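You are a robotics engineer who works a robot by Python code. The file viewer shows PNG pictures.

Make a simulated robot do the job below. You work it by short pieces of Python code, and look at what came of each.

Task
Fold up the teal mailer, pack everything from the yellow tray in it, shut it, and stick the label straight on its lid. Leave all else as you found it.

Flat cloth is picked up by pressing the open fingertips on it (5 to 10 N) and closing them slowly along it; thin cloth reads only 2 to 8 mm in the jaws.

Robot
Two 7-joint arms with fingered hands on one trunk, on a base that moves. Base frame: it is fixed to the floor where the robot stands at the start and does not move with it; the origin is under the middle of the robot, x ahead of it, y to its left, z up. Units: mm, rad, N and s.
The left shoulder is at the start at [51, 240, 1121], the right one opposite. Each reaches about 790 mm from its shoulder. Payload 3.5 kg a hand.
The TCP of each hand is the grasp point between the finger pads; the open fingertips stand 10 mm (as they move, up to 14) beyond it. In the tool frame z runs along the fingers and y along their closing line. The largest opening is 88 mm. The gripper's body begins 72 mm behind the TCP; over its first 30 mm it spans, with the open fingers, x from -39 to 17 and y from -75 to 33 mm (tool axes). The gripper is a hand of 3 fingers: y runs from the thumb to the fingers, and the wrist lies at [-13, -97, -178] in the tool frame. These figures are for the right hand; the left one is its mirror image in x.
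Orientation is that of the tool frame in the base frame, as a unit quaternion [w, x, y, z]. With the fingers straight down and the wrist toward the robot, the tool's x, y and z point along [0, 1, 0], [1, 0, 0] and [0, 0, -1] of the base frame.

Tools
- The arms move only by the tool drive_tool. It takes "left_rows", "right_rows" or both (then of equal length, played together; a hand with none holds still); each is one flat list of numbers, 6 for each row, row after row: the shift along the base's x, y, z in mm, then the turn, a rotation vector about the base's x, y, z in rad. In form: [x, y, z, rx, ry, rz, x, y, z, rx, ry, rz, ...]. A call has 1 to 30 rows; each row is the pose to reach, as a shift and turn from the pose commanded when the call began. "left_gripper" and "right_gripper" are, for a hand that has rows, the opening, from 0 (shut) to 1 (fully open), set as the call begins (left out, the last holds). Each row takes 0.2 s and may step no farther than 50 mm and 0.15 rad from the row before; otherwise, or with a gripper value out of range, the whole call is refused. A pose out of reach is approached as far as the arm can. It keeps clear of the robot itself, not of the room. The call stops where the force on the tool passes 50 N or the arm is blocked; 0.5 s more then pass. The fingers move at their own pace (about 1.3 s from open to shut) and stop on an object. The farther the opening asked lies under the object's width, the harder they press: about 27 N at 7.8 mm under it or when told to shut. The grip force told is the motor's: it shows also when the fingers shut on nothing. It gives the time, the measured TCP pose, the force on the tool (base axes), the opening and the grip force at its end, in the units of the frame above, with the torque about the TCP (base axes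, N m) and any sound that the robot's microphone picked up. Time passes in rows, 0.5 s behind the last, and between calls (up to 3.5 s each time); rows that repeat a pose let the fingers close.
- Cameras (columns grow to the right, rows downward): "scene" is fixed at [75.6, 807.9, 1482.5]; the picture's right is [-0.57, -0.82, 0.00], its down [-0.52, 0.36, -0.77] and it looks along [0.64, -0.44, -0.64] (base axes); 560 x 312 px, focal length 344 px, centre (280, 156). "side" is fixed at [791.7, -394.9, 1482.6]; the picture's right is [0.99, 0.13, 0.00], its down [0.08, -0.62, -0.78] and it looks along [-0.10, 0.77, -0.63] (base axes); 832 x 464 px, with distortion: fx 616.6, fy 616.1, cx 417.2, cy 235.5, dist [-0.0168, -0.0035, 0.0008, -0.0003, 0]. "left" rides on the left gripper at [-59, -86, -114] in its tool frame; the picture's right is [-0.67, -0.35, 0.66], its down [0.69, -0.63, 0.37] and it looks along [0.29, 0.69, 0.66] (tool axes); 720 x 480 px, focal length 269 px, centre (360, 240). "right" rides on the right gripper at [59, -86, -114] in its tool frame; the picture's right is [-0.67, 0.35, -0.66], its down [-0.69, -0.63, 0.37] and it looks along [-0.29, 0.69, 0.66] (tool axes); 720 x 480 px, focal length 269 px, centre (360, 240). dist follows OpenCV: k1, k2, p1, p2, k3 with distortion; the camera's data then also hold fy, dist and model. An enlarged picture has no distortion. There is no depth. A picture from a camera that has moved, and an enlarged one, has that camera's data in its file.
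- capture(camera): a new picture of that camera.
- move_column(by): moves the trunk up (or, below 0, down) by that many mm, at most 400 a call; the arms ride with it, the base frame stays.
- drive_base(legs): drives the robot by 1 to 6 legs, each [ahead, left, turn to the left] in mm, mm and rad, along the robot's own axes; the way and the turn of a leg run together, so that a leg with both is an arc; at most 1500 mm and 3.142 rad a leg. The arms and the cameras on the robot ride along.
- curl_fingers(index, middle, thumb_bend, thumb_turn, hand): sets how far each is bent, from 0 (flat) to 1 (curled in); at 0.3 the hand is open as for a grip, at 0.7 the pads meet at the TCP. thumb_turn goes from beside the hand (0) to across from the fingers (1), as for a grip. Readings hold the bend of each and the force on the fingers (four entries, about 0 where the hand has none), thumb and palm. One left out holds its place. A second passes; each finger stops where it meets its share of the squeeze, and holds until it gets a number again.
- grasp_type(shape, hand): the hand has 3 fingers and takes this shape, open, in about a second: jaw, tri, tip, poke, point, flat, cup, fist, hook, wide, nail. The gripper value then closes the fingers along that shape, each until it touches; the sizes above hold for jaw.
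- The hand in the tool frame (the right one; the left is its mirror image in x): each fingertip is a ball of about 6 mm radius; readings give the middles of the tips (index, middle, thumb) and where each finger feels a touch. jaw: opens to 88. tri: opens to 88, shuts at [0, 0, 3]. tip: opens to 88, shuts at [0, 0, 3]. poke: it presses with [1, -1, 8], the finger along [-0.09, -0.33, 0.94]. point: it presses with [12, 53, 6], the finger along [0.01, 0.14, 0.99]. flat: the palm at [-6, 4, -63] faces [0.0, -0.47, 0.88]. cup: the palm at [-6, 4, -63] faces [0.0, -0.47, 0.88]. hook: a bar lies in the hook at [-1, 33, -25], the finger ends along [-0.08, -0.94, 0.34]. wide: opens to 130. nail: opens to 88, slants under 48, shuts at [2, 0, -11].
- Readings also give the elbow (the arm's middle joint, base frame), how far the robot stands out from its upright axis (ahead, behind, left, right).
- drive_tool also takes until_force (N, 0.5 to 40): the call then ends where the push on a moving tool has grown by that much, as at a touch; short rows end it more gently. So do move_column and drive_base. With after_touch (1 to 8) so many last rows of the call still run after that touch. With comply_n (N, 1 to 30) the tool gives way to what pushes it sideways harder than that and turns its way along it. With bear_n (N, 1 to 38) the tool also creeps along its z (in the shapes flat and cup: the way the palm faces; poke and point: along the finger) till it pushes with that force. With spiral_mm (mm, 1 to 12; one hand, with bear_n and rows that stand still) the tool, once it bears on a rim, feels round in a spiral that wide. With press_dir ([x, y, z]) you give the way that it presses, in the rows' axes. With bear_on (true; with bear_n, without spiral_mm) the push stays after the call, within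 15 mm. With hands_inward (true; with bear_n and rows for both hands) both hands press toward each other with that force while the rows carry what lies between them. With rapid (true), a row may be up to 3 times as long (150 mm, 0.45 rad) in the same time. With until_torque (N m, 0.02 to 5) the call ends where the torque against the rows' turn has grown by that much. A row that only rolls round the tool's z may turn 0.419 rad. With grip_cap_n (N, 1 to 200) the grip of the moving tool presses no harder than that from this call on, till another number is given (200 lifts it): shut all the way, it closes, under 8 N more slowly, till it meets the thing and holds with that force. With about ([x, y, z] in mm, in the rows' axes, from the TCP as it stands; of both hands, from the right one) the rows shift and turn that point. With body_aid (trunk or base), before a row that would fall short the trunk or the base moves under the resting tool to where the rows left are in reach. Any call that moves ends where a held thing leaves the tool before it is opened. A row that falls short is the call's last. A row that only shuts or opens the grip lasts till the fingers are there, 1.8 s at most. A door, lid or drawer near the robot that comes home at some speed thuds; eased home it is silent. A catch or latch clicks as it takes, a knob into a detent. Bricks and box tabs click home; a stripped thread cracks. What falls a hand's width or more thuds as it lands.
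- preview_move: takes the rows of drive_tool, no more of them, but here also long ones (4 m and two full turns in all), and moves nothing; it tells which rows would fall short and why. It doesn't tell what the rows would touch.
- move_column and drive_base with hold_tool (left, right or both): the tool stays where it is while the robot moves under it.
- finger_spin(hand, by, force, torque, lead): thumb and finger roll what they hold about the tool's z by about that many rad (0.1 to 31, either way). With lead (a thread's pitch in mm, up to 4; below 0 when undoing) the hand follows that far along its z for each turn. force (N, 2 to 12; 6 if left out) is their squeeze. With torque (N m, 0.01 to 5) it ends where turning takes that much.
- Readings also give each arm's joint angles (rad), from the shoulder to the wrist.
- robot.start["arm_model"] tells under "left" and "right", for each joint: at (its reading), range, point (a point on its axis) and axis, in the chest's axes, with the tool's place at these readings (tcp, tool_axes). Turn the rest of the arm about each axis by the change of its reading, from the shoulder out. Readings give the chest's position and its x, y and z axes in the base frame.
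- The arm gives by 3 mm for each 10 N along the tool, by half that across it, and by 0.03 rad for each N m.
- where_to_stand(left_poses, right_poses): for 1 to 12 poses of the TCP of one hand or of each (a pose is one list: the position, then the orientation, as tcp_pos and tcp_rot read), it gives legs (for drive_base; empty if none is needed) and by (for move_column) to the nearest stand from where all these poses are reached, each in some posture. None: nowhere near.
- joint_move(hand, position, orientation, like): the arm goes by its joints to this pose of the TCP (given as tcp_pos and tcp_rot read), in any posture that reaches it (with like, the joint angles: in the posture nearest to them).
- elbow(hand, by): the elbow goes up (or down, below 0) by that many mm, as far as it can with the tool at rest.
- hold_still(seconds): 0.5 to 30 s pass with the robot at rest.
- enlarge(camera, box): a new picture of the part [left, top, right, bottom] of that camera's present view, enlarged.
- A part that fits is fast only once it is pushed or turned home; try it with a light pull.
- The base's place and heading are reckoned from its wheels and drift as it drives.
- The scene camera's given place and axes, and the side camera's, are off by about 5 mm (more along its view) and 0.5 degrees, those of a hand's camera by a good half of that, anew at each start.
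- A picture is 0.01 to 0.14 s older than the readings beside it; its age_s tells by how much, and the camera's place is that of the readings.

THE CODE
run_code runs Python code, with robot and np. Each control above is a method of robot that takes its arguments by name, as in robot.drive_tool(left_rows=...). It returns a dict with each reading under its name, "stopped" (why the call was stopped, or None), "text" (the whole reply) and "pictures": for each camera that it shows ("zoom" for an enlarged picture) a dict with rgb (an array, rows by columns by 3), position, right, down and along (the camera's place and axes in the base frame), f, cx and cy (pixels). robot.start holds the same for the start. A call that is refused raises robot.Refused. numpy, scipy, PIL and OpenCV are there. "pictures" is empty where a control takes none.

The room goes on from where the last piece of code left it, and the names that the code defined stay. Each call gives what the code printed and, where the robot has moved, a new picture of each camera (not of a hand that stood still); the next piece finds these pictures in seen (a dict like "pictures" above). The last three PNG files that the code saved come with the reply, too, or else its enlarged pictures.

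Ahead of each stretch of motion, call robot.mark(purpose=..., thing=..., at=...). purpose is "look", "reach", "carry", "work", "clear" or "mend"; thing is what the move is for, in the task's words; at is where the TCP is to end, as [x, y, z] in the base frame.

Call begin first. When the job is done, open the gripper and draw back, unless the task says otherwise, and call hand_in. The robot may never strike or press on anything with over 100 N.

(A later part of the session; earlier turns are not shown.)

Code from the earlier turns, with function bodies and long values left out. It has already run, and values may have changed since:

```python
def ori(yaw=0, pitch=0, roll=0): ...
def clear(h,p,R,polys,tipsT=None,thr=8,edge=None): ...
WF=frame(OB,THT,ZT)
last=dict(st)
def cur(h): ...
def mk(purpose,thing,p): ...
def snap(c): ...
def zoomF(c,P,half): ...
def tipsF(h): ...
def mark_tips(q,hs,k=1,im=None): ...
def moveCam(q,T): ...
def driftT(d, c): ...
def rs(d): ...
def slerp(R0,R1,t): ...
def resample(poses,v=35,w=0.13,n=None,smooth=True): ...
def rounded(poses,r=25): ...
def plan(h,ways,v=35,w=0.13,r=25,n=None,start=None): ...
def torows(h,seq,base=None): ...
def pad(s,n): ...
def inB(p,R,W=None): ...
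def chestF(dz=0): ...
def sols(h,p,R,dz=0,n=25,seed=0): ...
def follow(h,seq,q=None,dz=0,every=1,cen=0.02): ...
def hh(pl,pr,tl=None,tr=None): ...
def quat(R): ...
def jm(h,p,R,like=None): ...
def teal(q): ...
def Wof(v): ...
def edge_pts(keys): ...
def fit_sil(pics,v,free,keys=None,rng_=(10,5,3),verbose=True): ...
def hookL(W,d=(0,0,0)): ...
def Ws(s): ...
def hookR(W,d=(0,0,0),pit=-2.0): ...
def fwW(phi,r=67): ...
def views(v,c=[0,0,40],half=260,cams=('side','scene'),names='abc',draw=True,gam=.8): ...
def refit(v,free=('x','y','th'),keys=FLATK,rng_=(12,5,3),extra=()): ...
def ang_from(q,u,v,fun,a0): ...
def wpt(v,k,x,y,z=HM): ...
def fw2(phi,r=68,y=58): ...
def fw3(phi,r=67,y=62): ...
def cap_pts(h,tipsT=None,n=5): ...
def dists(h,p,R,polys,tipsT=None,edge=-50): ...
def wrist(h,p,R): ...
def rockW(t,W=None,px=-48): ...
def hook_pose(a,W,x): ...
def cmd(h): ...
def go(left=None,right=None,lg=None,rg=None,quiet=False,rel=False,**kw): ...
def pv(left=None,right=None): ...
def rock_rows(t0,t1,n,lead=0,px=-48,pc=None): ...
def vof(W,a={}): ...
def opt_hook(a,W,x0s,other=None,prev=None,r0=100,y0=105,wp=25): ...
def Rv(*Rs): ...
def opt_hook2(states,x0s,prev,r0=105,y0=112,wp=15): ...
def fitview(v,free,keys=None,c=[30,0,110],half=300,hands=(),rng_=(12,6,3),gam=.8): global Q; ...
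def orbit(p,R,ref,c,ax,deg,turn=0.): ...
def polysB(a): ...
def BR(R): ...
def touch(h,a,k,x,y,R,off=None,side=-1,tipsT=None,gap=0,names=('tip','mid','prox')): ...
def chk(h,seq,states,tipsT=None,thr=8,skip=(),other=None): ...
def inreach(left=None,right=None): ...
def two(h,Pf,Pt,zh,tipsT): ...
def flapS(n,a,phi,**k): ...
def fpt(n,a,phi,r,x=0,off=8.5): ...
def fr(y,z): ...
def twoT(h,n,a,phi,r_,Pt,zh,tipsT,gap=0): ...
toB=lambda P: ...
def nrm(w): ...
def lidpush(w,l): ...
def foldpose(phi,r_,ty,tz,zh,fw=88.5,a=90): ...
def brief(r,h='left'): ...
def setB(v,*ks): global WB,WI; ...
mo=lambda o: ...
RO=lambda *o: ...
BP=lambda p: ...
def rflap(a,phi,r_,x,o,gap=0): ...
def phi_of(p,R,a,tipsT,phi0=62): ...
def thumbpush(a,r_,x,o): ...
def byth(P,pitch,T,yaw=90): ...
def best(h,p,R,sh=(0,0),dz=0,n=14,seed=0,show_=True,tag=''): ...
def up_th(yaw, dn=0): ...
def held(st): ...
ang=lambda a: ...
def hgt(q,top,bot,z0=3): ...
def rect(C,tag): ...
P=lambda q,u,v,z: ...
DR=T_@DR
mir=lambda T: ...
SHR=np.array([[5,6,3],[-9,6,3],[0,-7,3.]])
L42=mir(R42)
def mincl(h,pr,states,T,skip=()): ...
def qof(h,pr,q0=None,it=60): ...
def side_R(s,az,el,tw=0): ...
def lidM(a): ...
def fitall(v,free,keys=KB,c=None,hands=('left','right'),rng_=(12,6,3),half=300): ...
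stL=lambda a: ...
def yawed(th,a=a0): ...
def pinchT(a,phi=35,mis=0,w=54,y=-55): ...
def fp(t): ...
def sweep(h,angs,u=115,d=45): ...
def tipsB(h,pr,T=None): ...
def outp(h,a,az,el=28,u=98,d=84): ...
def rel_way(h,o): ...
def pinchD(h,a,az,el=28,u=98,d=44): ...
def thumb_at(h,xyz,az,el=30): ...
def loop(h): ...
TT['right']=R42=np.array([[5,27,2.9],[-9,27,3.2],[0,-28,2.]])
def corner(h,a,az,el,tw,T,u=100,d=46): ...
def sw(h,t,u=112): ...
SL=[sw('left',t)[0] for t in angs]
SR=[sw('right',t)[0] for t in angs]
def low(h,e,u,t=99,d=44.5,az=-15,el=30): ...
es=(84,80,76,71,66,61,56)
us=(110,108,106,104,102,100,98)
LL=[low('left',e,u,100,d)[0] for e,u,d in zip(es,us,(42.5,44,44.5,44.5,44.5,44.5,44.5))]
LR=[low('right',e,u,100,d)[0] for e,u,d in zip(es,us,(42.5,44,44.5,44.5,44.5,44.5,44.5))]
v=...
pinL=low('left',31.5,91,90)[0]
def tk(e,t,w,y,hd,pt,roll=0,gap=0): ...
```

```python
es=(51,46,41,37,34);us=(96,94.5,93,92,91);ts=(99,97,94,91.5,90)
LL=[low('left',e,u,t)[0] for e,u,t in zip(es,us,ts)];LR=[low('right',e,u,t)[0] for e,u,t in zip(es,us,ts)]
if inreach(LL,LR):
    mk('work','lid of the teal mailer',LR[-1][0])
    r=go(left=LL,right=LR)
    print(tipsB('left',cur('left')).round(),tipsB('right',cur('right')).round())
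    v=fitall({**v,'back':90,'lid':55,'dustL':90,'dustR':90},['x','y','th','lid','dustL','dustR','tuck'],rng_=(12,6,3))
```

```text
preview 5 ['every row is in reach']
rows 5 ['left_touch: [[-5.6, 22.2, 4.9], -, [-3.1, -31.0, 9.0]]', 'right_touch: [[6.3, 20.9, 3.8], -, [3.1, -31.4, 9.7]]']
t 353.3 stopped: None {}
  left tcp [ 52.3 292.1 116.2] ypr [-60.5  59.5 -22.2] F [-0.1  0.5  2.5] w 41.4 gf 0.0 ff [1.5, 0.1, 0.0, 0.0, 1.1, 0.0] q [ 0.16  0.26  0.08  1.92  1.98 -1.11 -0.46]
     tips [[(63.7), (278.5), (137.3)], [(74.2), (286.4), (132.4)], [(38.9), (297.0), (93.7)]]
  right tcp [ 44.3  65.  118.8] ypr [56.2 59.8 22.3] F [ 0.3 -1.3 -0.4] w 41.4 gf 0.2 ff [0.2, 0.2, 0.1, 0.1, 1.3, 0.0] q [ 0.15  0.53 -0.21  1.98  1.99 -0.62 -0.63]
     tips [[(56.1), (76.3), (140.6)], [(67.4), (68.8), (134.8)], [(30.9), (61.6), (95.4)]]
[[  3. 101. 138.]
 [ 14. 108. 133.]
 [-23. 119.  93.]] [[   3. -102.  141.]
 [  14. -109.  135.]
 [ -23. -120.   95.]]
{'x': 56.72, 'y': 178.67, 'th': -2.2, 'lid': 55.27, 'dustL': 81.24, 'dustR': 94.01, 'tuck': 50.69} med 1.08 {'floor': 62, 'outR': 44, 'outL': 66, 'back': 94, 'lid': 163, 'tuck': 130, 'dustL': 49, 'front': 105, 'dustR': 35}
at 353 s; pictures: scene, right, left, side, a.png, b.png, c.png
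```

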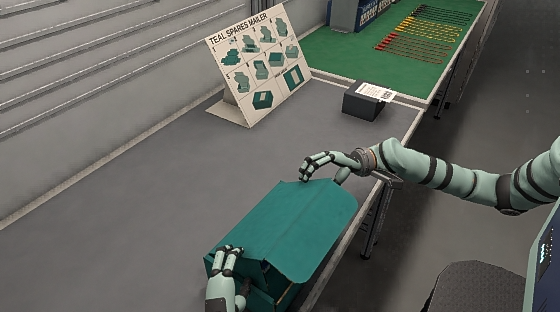

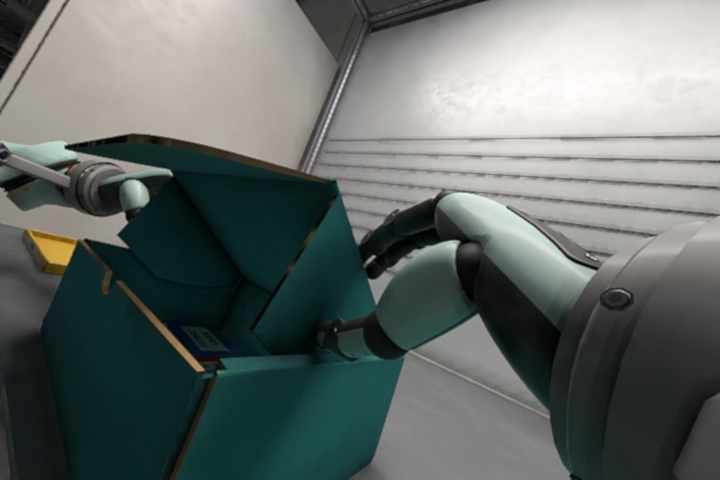

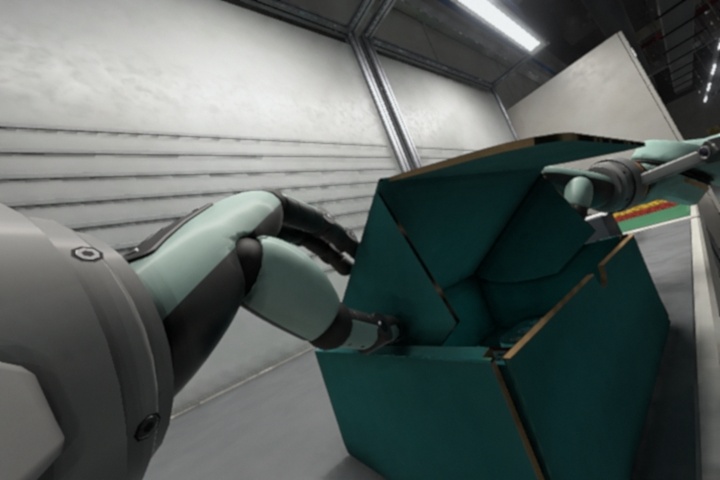

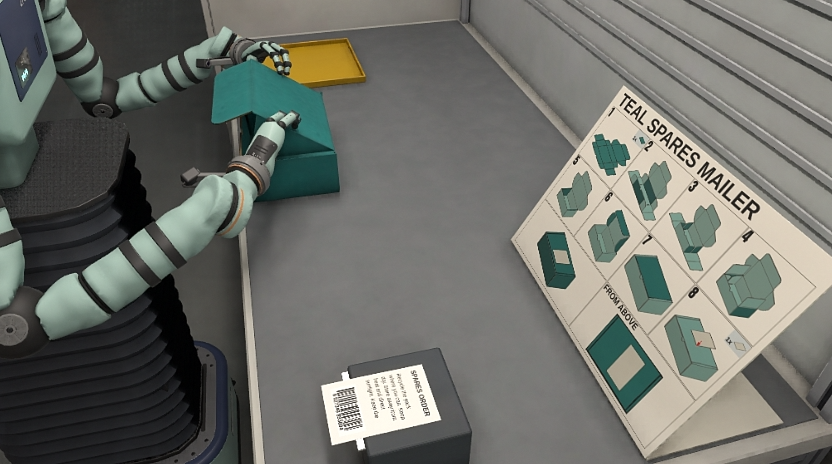

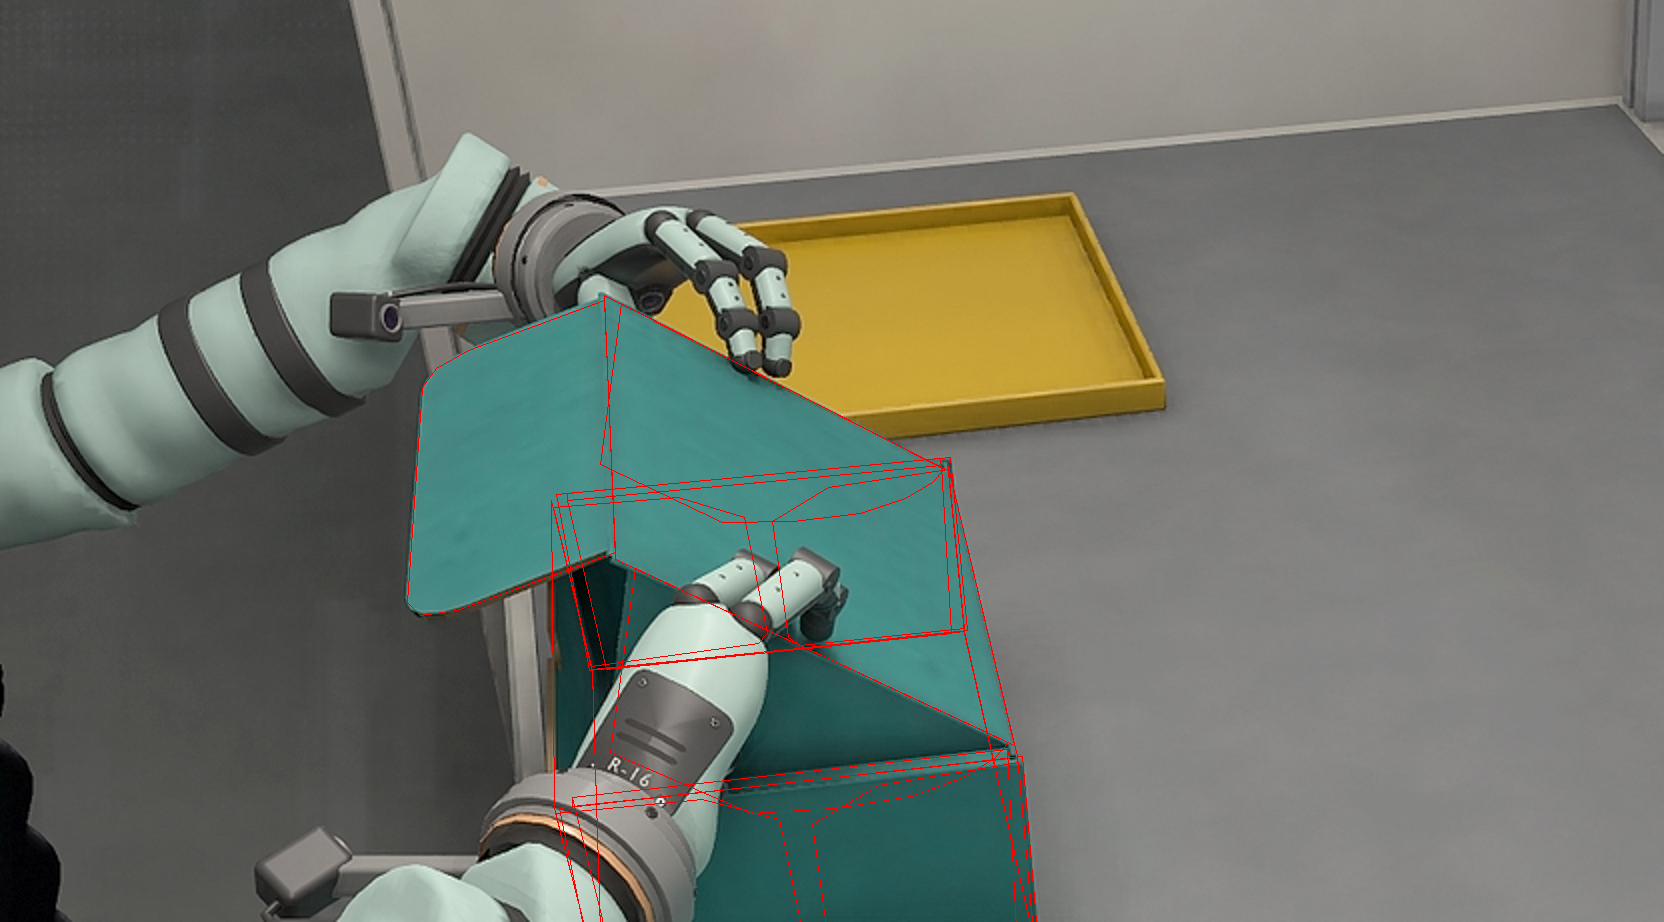

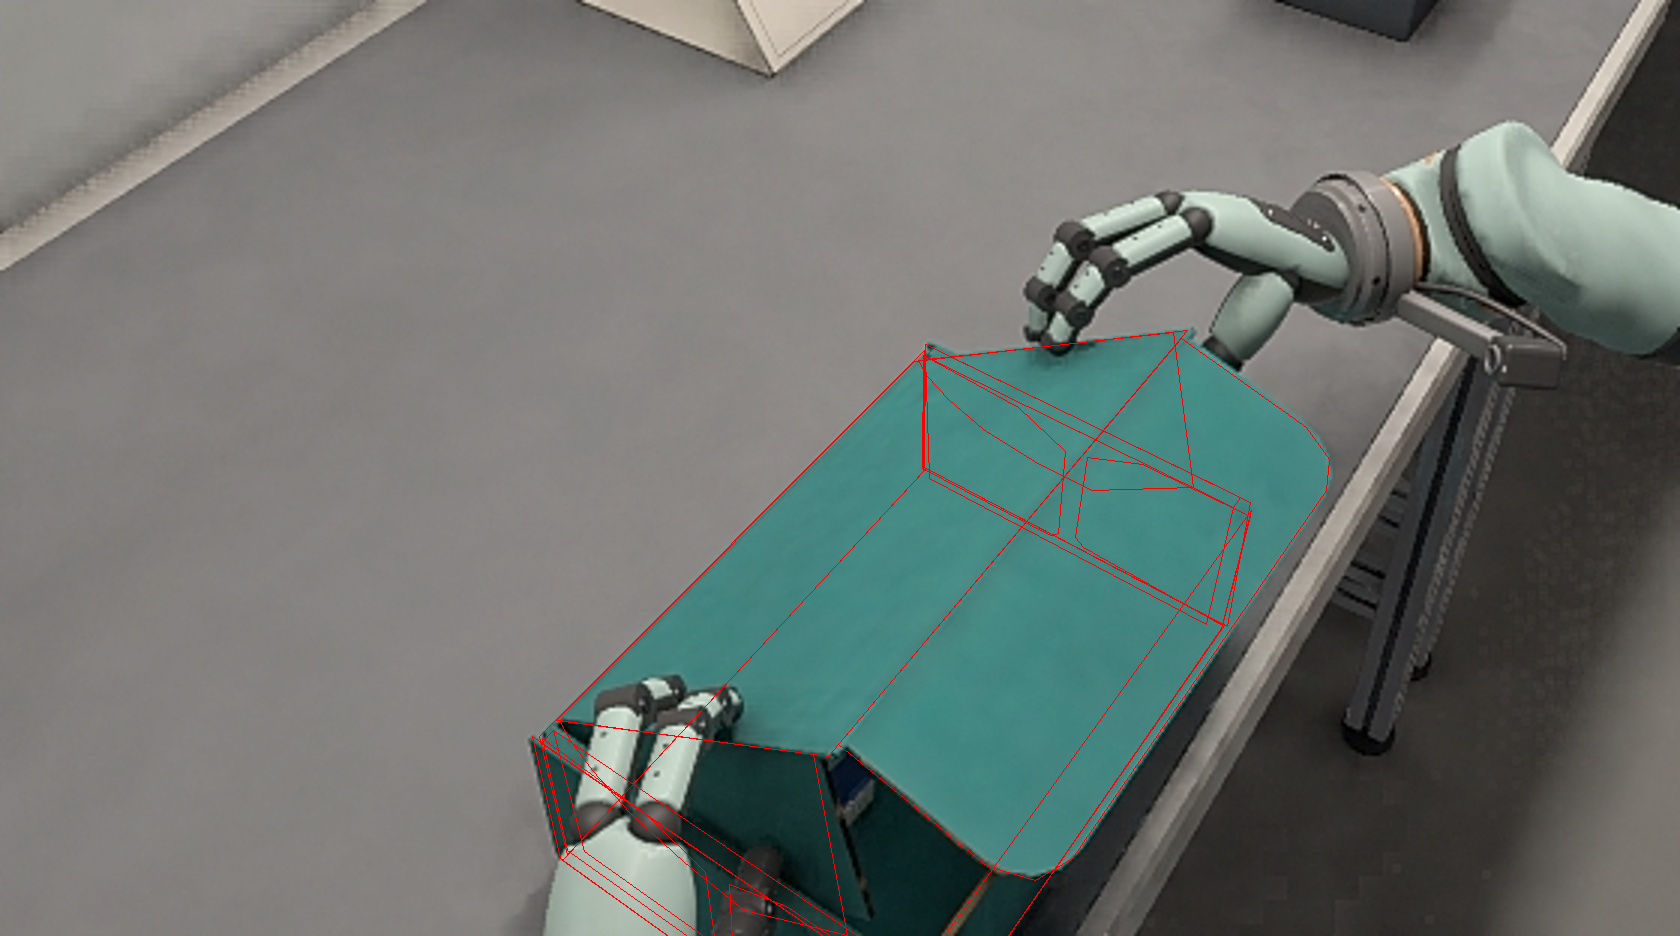

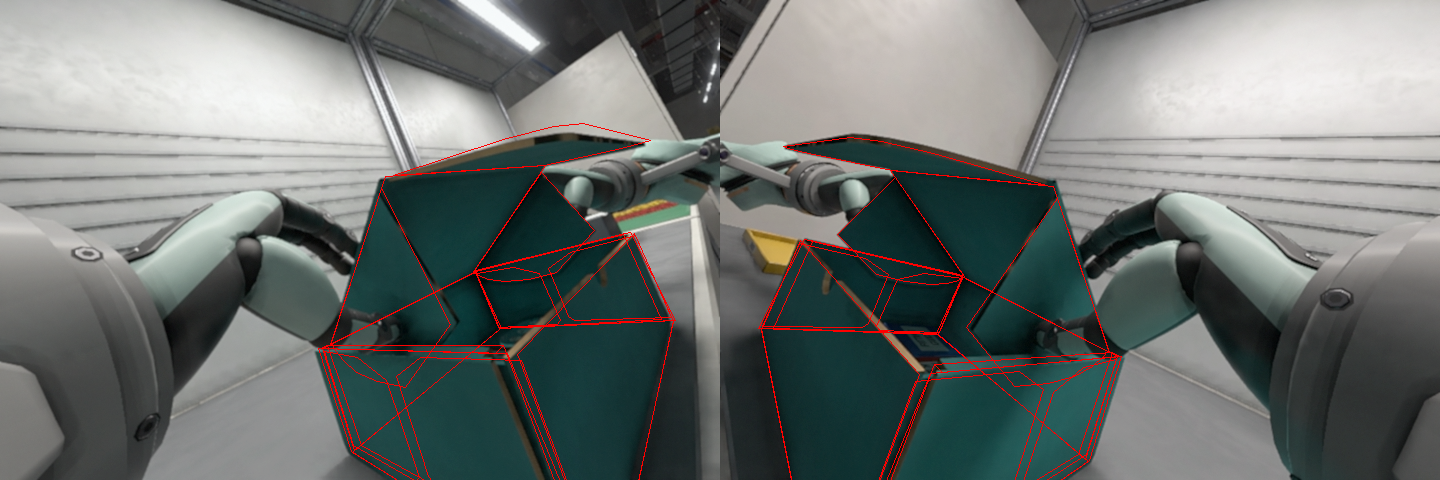

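```python
v.update(dustL=90,dustR=90);setB(v,'lid','dustL','dustR','tuck')
p,R=cur('left');rows=[(p+[0,0,-z],R) for z in(3,5.5,7.5,9.5,11.5,13.5)]
mk('work','left wall of the teal mailer',rows[2][0])
r=go(left=rows,rel=True,until_force=7)
print(tipsB('left',cur('left'),np.array(last['left_fingertips'])).round(1))
v=fitall({**v,'lid':58},['x','y','th','lid','tuck'],rng_=(8,4,3))
```

```text
rows 6 ['left_touch: [[-4.6, 21.6, 4.0], -, [1.6, -28.9, 9.8]]', 'right_touch: [-, -, [2.7, -32.3, 9.8]]', "stopped in row 6 (left hand): the force on the tool changed by as much as was asked; the commanded pose now lies on the row's line, as far along as the tool got"]
t 355.0 stopped: stopped in row 6 (left hand): the force on the tool changed by as much as was asked; the commanded pose now lies on the row's line, as far along as the tool got {}
  left tcp [ 50.7 292.1 110.9] ypr [-60.6  59.5 -22.2] F [0.3 1.2 5. ] w 40.9 gf 0.1 ff [2.1, 0.1, 0.0, 0.0, 3.6, 0.0] q [ 0.15  0.26  0.08  1.9   1.99 -1.11 -0.48]
     tips [[(61.3), (279.6), (132.4)], [(72.5), (286.3), (127.0)], [(36.7), (297.0), (87.0)]]
  right tcp [ 44.3  65.1 118.7] ypr [56.2 59.8 22.3] F [-0.7 -1.1 -0.4] w 42.9 gf 0.0 ff [0.0, 0.1, 0.0, 0.0, 1.0, 0.0] q [ 0.16  0.53 -0.21  1.98  1.99 -0.62 -0.62]
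     tips [[(56.3), (76.1), (141.6)], [(67.3), (68.9), (134.7)], [(29.2), (59.9), (95.4)]]
[[  0.7 101.1 132.4]
 [ 11.7 108.1 127. ]
 [-24.6 117.5  87. ]]
{'x': 56.55, 'y': 178.88, 'th': -2.01, 'lid': 58.45, 'tuck': 51.55} med 1.07 {'floor': 63, 'outR': 47, 'outL': 57, 'back': 98, 'lid': 201, 'tuck': 143, 'dustL': 47, 'front': 84, 'dustR': 38}
at 355 s; pictures: scene, left, side, a.png, b.png, c.png
```

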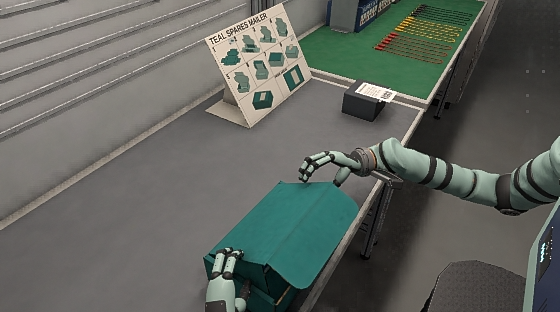

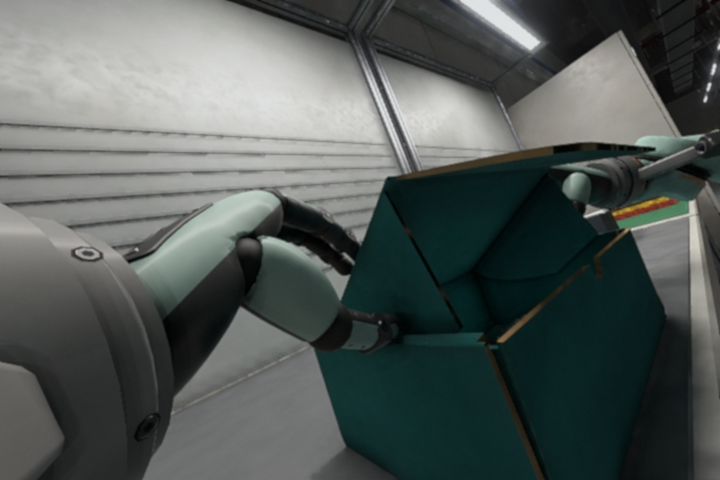

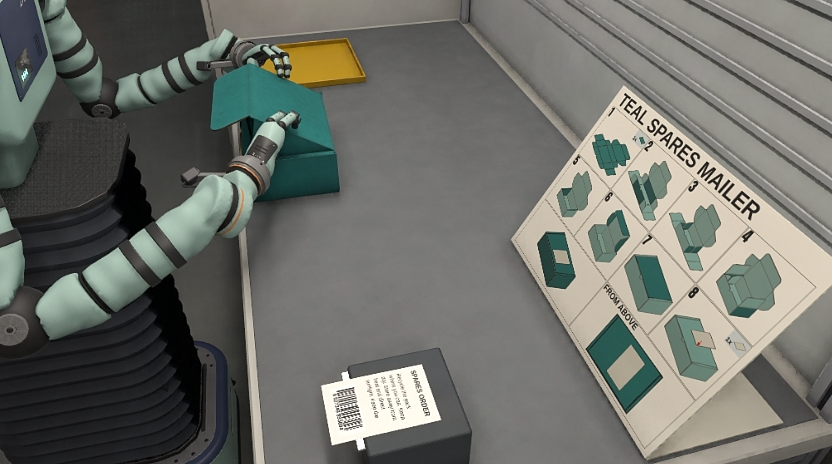

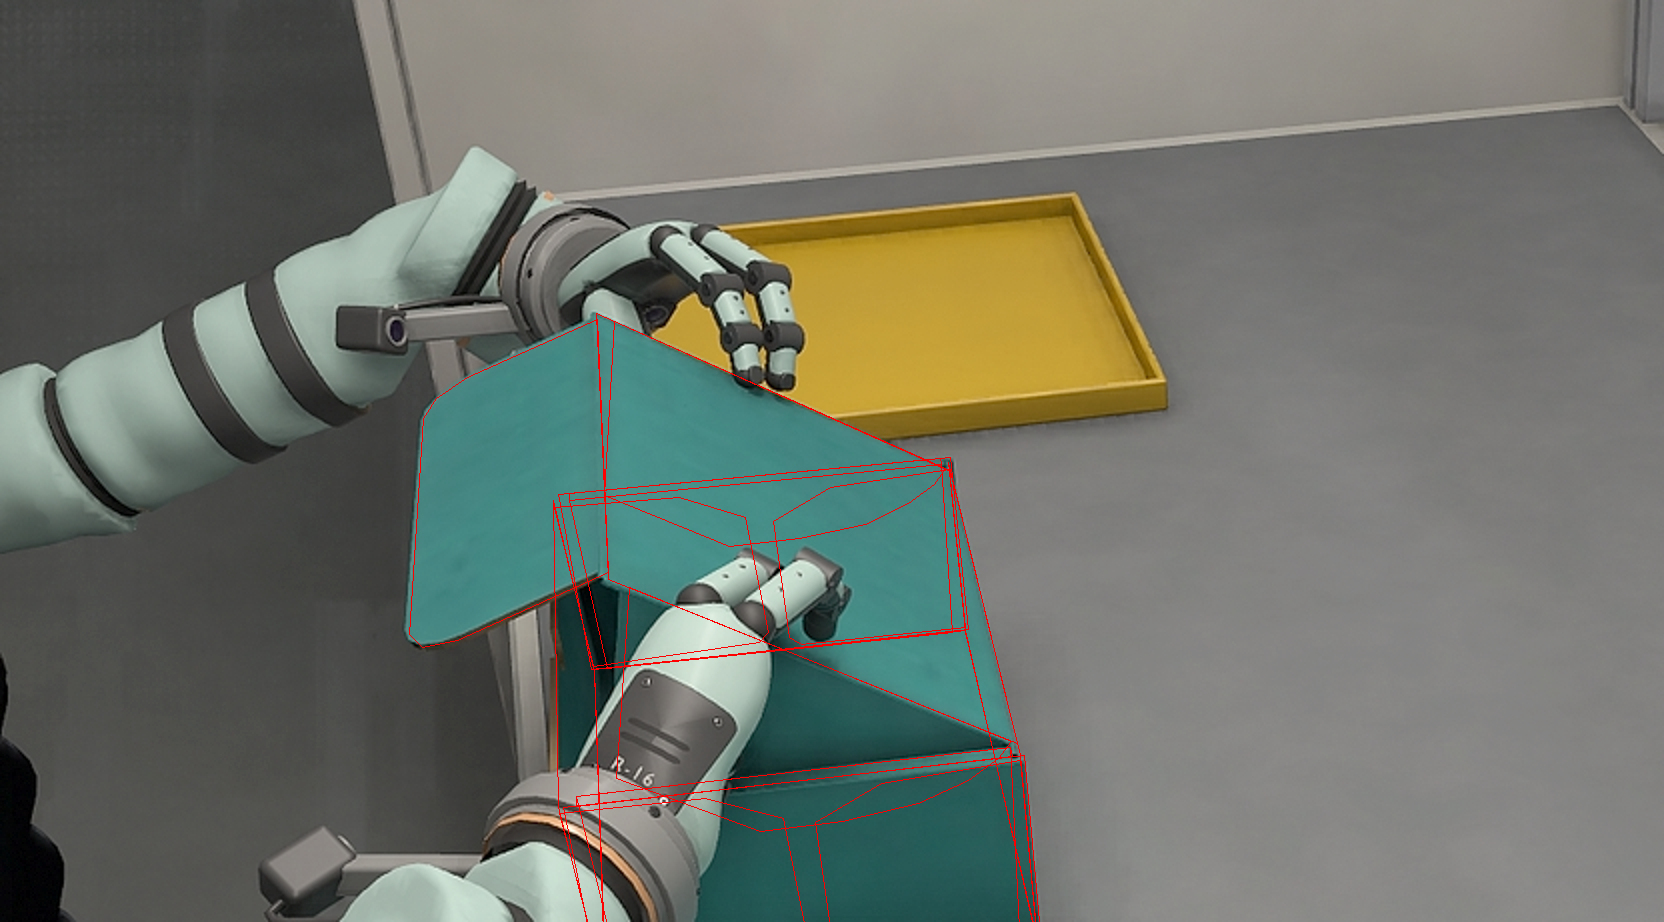

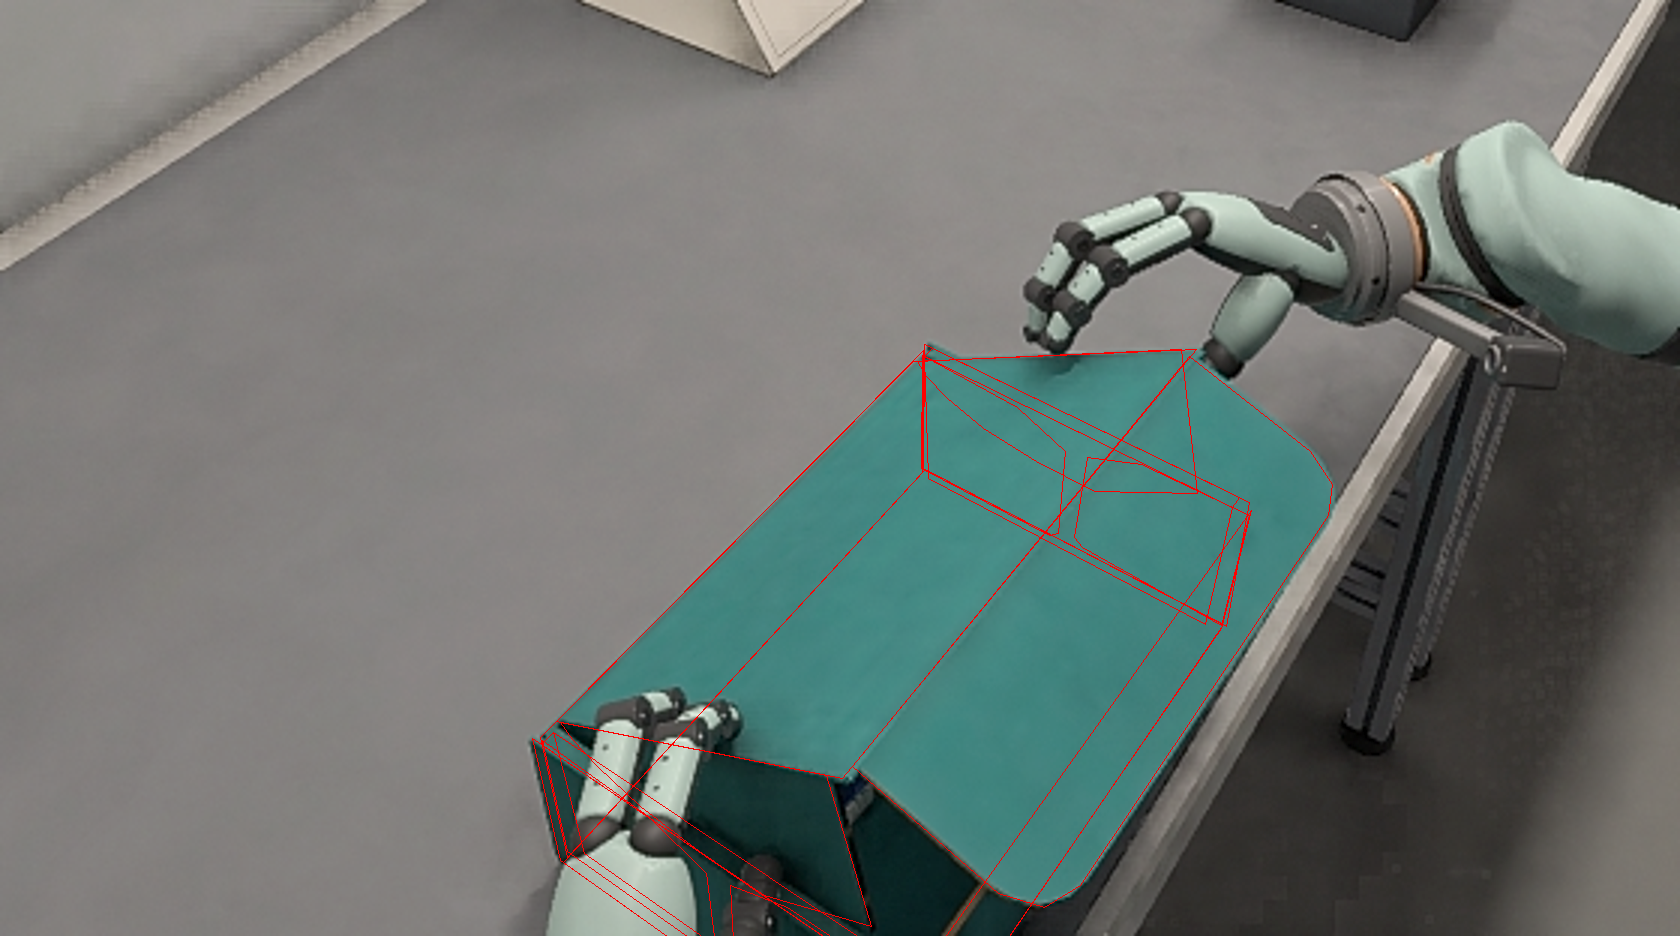

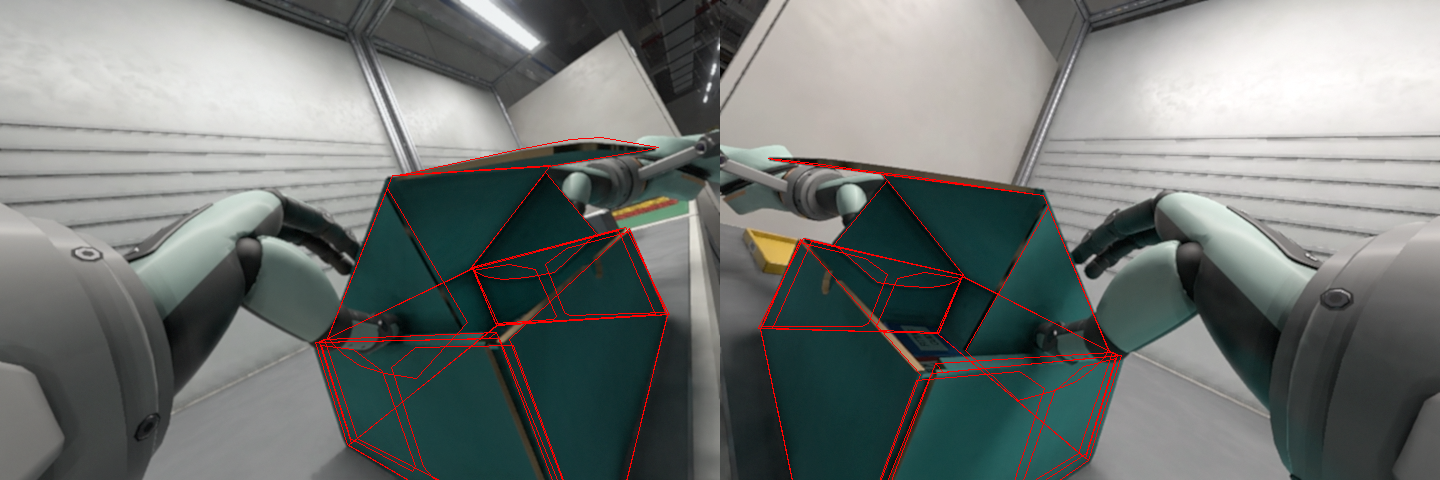

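```python
v.update(x=56.7,y=178.8,th=-2.1,tuck=51.3);setB(v,'lid','tuck')
p0,R0=cur('right')
A0,a0=tk(31.3,51,51,42,50,50,gap=7)
w1=(p0+BR(np.eye(3))@[-6,-24,22],R0);w2=(BP([-40,-138,192]),slerp(R0,A0[1],.35))
s1=plan('right',[w1,w2],v=30,r=20)
w3=(BP([-84,-80,203]),slerp(R0,A0[1],.7));w4=(BP([-104,22,186]),A0[1])
s2=plan('right',[w3,w4,A0],v=36,r=30,start=s1[-1])
print(len(s1),len(s2));chk('right',s1,[{}]*9,R42,25);chk('right',s2,[{}]*19,R42,25);chk('right',s2,[{}]*19,SHR,25)
ts=(58,66,74,82,90,97,102,106)
def tkp(e,t,w): return tk(e,t,w,42,50,np.interp(t,[51,106],[50,60]))
F=[tkp(31.3,t,np.interp(t,[51,106],[51,47])) for t in ts]
chk('right',[f[0] for f in F],[f[1] for f in F],SHR,10)
follow('right',s1+s2+[f[0] for f in F],every=3)
inreach(None,s1+s2+[f[0] for f in F])
```

```text
3 6
0 [ 37.  46. 139.] [56.  59.6 21.9] {'dustR:ttip': 20.8, 'lid:tip0': 23.0, 'dustR:tip0': 23.0} 
1 [ 25.  42. 166.] [54.5 57.8 18.6] {} 
2 [ 12.  42. 192.] [52.8 55.9 14.7] {} 
0 [ -8.  70. 197.] [51.4 54.2 11. ] {'tuck:ttip': 18.3, 'lid:ttip': 20.5} 
1 [-26. 100. 201.] [50.1 52.8  7.5] {'tuck:ttip': 23.3} 
2 [-35. 133. 198.] [49.3 51.7  4.8] {'tuck:ttip': 24.3} 
3 [-40. 167. 192.] [48.6 50.9  2.5] {'tuck:ttip': 21.3} 
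4 [-46. 200. 184.] [48.  50.2  0.5] {'tuck:ttip': 15.7, 'tuck:thumb': 22.7} 
5 [-50. 224. 160.] [47.9 50.   0. ] {'tuck:ttip': -5.0, 'tuck:thumb': 3.9, 'tuck:tip1': 24.8} 
0 [ -8.  70. 197.] [51.4 54.2 11. ] {} 
1 [-26. 100. 201.] [50.1 52.8  7.5] {} 
2 [-35. 133. 198.] [49.3 51.7  4.8] {} 
3 [-40. 167. 192.] [48.6 50.9  2.5] {} 
4 [-46. 200. 184.] [48.  50.2  0.5] {} 
5 [-50. 224. 160.] [47.9 50.   0. ] {'tuck:ttip': 6.5, 'tuck:tip1': 12.7, 'tuck:thumb': 13.8, 'tuck:tip0': 16.3} 
Traceback (most recent call last):
  File "code193", line 12, in <module>
    chk('right',[f[0] for f in F],[f[1] for f in F],SHR,10)
    ~~~^^^^^^^^^^^^^^^^^^^^^^^^^^^^^^^^^^^^^^^^^^^^^^^^^^^^
  File "code62", line 16, in chk
    op=other or cur(o);ot=np.array(last[o+'_fingertips'])
                ~~~^^^
  File "code16", line 14, in cur
    def cur(h): return toF(*toolT(last,h))
                       ~~~^^^^^^^^^^^^^^^^
  File "code16", line 9, in toF
    Fi=np.linalg.inv(F());pp=Fi[:3,:3]@p+Fi[:3,3]
                     ~^^
TypeError: 'list' object is not callable
at 355 s; pictures: none, as the robot has not moved
```

```python
FT=F
def F(): return DR@WF
print(cur('left')[0],cur('right')[0],DR.shape,WF.shape)
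chk('right',[f[0] for f in FT],[f[1] for f in FT],SHR,10)
follow('right',s1+s2+[f[0] for f in FT],every=3)
inreach(None,s1+s2+[f[0] for f in FT])
print(cmd('left')[0])
```

```text
[ 50.6622 292.0739 110.8721] [ 44.2872  65.1449 118.6721] (4, 4) (4, 4)
0 [-46. 224. 147.] [47.9 51.3  0. ] {'tuck:ttip': -0.0, 'tuck:tip1': 4.6, 'tuck:thumb': 7.9, 'tuck:tip0': 9.4} 
1 [-43. 224. 140.] [47.9 52.7  0. ] {'tuck:ttip': -0.0, 'tuck:tip1': 2.7, 'tuck:thumb': 8.5, 'tuck:tip0': 8.8} 
2 [-39. 224. 133.] [47.9 54.2  0. ] {'tuck:ttip': -0.2, 'tuck:tip1': 0.6, 'tuck:tip0': 7.8, 'tuck:thumb': 8.8} 
3 [-35. 224. 128.] [47.9 55.6  0. ] {'tuck:tip1': -0.0, 'tuck:ttip': 1.1, 'tuck:tip0': 8.3, 'tuck:mid1': 8.4} 
4 [-31. 223. 124.] [47.9 57.1  0. ] {'tuck:tip1': -0.1, 'tuck:ttip': 3.0, 'tuck:mid1': 6.7, 'tuck:tip0': 9.1} 
5 [-27. 223. 120.] [47.9 58.4  0. ] {'tuck:tip1': -0.2, 'tuck:ttip': 4.5, 'tuck:mid1': 5.0, 'tuck:tip0': 9.5} 
6 [-24. 223. 118.] [47.9 59.3 -0. ] {'tuck:tip1': -0.1, 'tuck:mid1': 4.0, 'tuck:ttip': 5.8} 
7 [-21. 223. 117.] [47.9 60.   0. ] {'tuck:tip1': -0.0, 'tuck:mid1': 3.1, 'tuck:ttip': 6.7} 
   0 [ 0.13  0.47 -0.08  2.03  1.93 -0.77 -0.47] m 0.48 err 0 elb [-328. -202.   54.]
   3 [ 0.14  0.62 -0.15  2.39  1.33 -0.71  0.07] m 0.12 err 0 elb [-325. -238.   76.]
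   5 [ 0.18  0.41 -0.34  2.49  0.9  -0.94  0.3 ] m 0.02 err 11 elb [-315. -178.   45.]
   6 [ 0.21  0.32 -0.46  2.49  0.73 -1.01  0.33] m 0.02 err 7 elb [-308. -146.   36.]
   9 [ 0.21  0.29 -0.73  2.36  0.31 -0.81  0.41] m 0.15 err 0 elb [-312. -132.   32.]
   12 [ 0.2   0.34 -0.75  2.27  0.18 -0.55  0.42] m 0.24 err 0 elb [-316. -148.   35.]
   15 [ 0.2   0.36 -0.75  2.19  0.07 -0.37  0.43] m 0.32 err 0 elb [-316. -152.   36.]
   16 [ 0.2   0.36 -0.75  2.17  0.05 -0.34  0.44] m 0.34 err 0 elb [-316. -152.   36.]
preview 17 ['right hand would fall short: row 6, 7, 8 (row 6: joint 4 at its end (1 is at the shoulder); short by 26.0 mm and 0.035 rad; another posture of the arm reaches the last pose; with body_aid the robot looks for a place from which the rows are in reach)']
[ 52.0199 291.5727 109.8572]
at 355 s; pictures: scene, side
```

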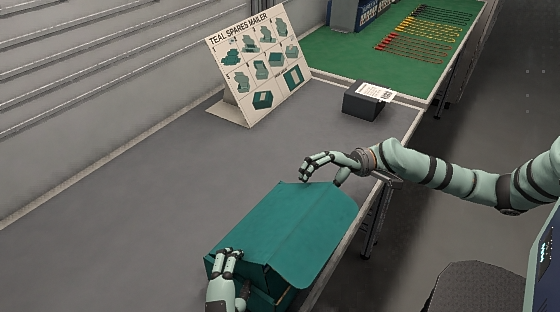

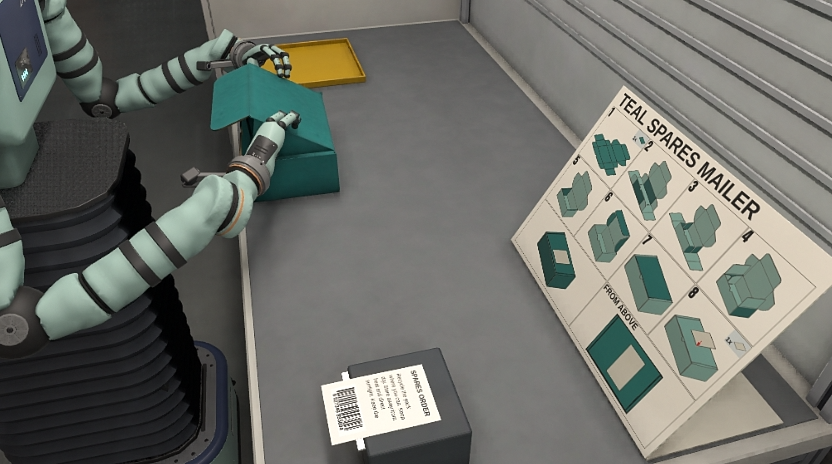

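```python
def tkp(e,t,w,gap=0): return tk(e,t,w,45,np.interp(t,[51,106],[54,50]),np.interp(t,[51,106],[53,60]),gap=gap)
A0,a0=tkp(31.3,51,50,gap=6)
w1=(p0+BR(np.eye(3))@[-3,-22,20],R0);w2=(BP([-14,-140,160]),slerp(R0,A0[1],.1))
s1=plan('right',[w1,w2],n=2,r=20)
w2b=(BP([-20,-128,186]),slerp(R0,A0[1],.25));w3=(BP([-42,-60,188]),slerp(R0,A0[1],.6));w4=(BP([-76,22,178]),slerp(R0,A0[1],.95))
s2=plan('right',[w2b,w3,w4,A0],v=32,r=25,start=s1[-1])
T20=R42*[1,17/27.5,1]
print(len(s1),len(s2));chk('right',s1,[{}]*9,R42,25);chk('right',s2[:3],[{}]*19,R42,25);chk('right',s2,[{}]*19,SHR,25)
FT=[tkp(31.3,t,np.interp(t,[51,106],[50,47])) for t in ts]
follow('right',s1+s2+[f[0] for f in FT],every=2)
inreach(None,s1+s2+[f[0] for f in FT])
```

```text
2 8
0 [ 41.  47. 136.] [56.2 59.7 22.2] {'dustR:ttip': 19.1, 'lid:tip0': 21.7, 'dustR:tip0': 21.7} 
1 [ 38.  39. 160.] [55.6 59.  20.1] {} 
0 [ 31.  55. 182.] [54.8 57.8 16.7] {'lid:ttip': 15.5, 'dustR:ttip': 15.5, 'tuck:ttip': 23.4} 
1 [ 24.  81. 187.] [54.1 56.8 13.4] {'lid:ttip': -0.2, 'dustR:ttip': 0.8, 'tuck:ttip': 1.5, 'lid:thumb': 3.5, 'dustR:thumb': 7.1} 
2 [ 16. 109. 187.] [53.5 55.9 10.3] {'lid:ttip': -2.9, 'tuck:ttip': -2.9, 'tuck:thumb': 1.5, 'lid:thumb': 2.6, 'dustR:thumb': 15.4} 
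0 [ 31.  55. 182.] [54.8 57.8 16.7] {'lid:ttip': 24.2, 'dustR:ttip': 24.2} 
1 [ 24.  81. 187.] [54.1 56.8 13.4] {'lid:thumb': 17.9, 'tuck:thumb': 18.6, 'lid:ttip': 18.7, 'tuck:ttip': 19.0, 'dustR:thumb': 19.7} 
2 [ 16. 109. 187.] [53.5 55.9 10.3] {'lid:ttip': 15.9, 'tuck:ttip': 15.9, 'lid:thumb': 16.4, 'tuck:thumb': 16.4} 
3 [  7. 136. 186.] [53.  55.   7.5] {'lid:ttip': 12.2, 'tuck:ttip': 12.2, 'lid:thumb': 16.4, 'tuck:thumb': 16.4, 'lid:tip0': 24.4} 
4 [ -3. 162. 183.] [52.6 54.3  5. ] {'tuck:ttip': 11.3, 'lid:ttip': 11.6, 'tuck:thumb': 17.3, 'lid:thumb': 19.2, 'lid:tip1': 19.9} 
5 [-13. 189. 180.] [52.2 53.7  2.5] {'tuck:ttip': 11.8, 'lid:ttip': 16.6, 'tuck:thumb': 18.0, 'lid:tip1': 18.2, 'tuck:tip1': 18.2} 
6 [-29. 211. 172.] [52.  53.2  0.8] {'tuck:ttip': 9.9, 'tuck:thumb': 16.2, 'tuck:tip1': 16.5, 'tuck:tip0': 20.5, 'lid:tip1': 22.4} 
7 [-49. 227. 159.] [51.9 53.  -0. ] {'tuck:ttip': 5.4, 'tuck:thumb': 11.8, 'tuck:tip1': 12.2, 'tuck:tip0': 16.0} 
   0 [ 0.14  0.46 -0.08  2.01  1.94 -0.78 -0.48] m 0.5 err 0 elb [-326. -197.   52.]
   2 [ 0.19  0.51 -0.07  2.17  1.7  -0.78 -0.23] m 0.35 err 0 elb [-312. -211.   61.]
   4 [ 0.23  0.49 -0.24  2.28  1.29 -0.71 -0.02] m 0.23 err 0 elb [-297. -201.   59.]
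   6 [ 0.26  0.38 -0.4   2.34  0.94 -0.78  0.13] m 0.18 err 0 elb [-291. -164.   45.]
   8 [ 0.25  0.28 -0.58  2.36  0.63 -0.82  0.22] m 0.16 err 0 elb [-296. -132.   35.]
   10 [ 0.2   0.29 -0.7   2.33  0.44 -0.69  0.25] m 0.18 err 0 elb [-315. -135.   32.]
   12 [ 0.19  0.32 -0.72  2.27  0.33 -0.55  0.26] m 0.24 err 0 elb [-319. -142.   33.]
   14 [ 0.18  0.32 -0.73  2.22  0.25 -0.44  0.28] m 0.29 err 0 elb [-322. -143.   33.]
   16 [ 0.18  0.32 -0.73  2.18  0.17 -0.37  0.3 ] m 0.33 err 0 elb [-322. -143.   33.]
   17 [ 0.18  0.32 -0.73  2.17  0.15 -0.35  0.32] m 0.35 err 0 elb [-322. -143.   33.]
preview 18 ['every row is in reach']
at 355 s; pictures: scene, side
```

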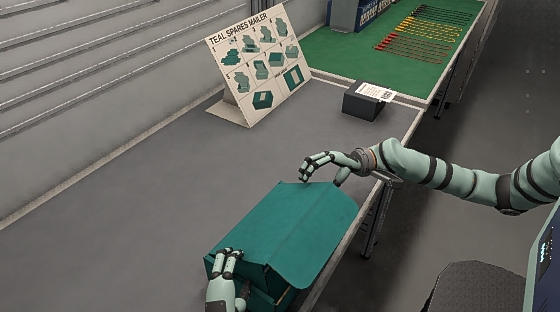

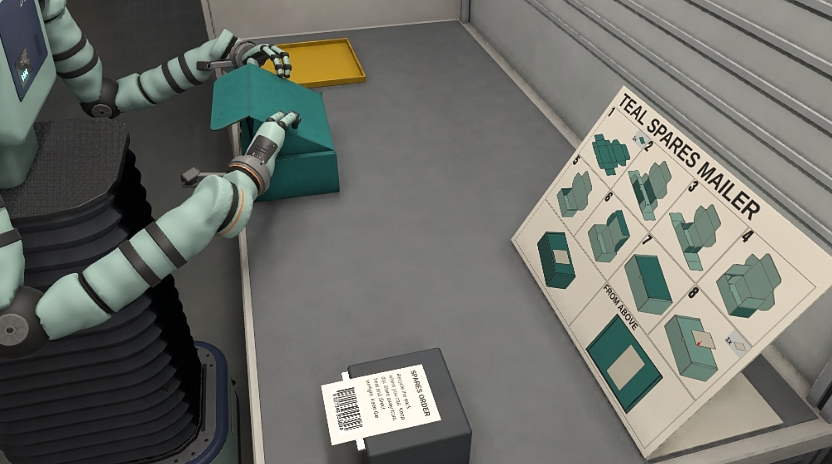

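```python
s2=resample([s1[-1],s2[0],s2[1]],n=3)+s2[2:]
pl,Rl=cmd('left')
mk('reach','tuck flap of the teal mailer',A0[0])
r=go(left=[(pl+[0,0,-1],Rl),(pl+[0,0,-2],Rl)],right=s1)
if not r['stopped']:
    r=go(right=s2,rg=0)
v=fitall(v,['x','y','th','lid','tuck'],rng_=(8,4,3))
```

```text
rows 2 ['left_touch: [[-5.0, 22.1, 3.4], -, [2.5, -28.5, 8.9]]']
t 356.0 stopped: None {}
  left tcp [ 50.7 291.9 110.5] ypr [-60.7  59.6 -22.4] F [-0.7  2.2  8.5] w 41.5 gf 0.1 ff [1.6, 0.1, 0.0, 0.0, 7.2, 0.0] q [ 0.15  0.25  0.08  1.9   1.99 -1.11 -0.48]
     tips [[(61.4), (279.5), (132.1)], [(72.6), (286.1), (126.6)], [(36.8), (296.4), (88.5)]]
  right tcp [ 36.6  40.  161.8] ypr [55.2 58.7 20.4] F [ 0.4  0.7 -0.2] w 42.7 gf 0.0 ff [0.1, 0.0, 0.1, 0.0, 0.0, 0.0] q [ 0.16  0.68 -0.16  2.1   1.94 -0.57 -0.46]
     tips [[(48.3), (51.5), (184.5)], [(59.4), (44.0), (178.0)], [(21.8), (34.1), (138.5)]]
rows 9 ['left_touch: [[-5.9, 19.5, 4.9], [7.9, 19.2, 4.8], [-3.1, -23.3, 9.2]]']
t 359.1 stopped: None {}
  left tcp [ 51.7 293.9 106.9] ypr [-60.7  59.6 -22.4] F [0.4 0.4 3.3] w 35.2 gf 4.0 ff [3.1, 0.7, 0.0, 0.0, 1.7, 0.0] q [ 0.15  0.25  0.08  1.89  2.   -1.11 -0.5 ]
     tips [[(61.4), (282.0), (127.1)], [(72.0), (289.4), (122.1)], [(41.6), (297.9), (90.2)]]
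  right tcp [-49.4 226.1 157.7] ypr [51.6 53.   0.2] F [-0.7 -0.4 -0.3] w 0.1 gf 26.7 ff [0.1, 0.0, 0.1, 0.0, 0.0, 0.0] q [ 0.16  0.22 -0.65  2.38  0.55 -0.81  0.17]
     tips [[(-52.8), (229.9), (154.3)], [(-41.0), (222.1), (156.0)], [(-47.8), (225.4), (158.6)]]
{'x': 56.88, 'y': 179.4, 'th': -2.2, 'lid': 61.73, 'tuck': 50.92} med 1.09 {'floor': 44, 'outR': 42, 'outL': 60, 'back': 103, 'lid': 173, 'tuck': 114, 'dustL': 45, 'front': 74, 'dustR': 28}
at 359 s; pictures: scene, right, left, side, a.png, b.png, c.png
```

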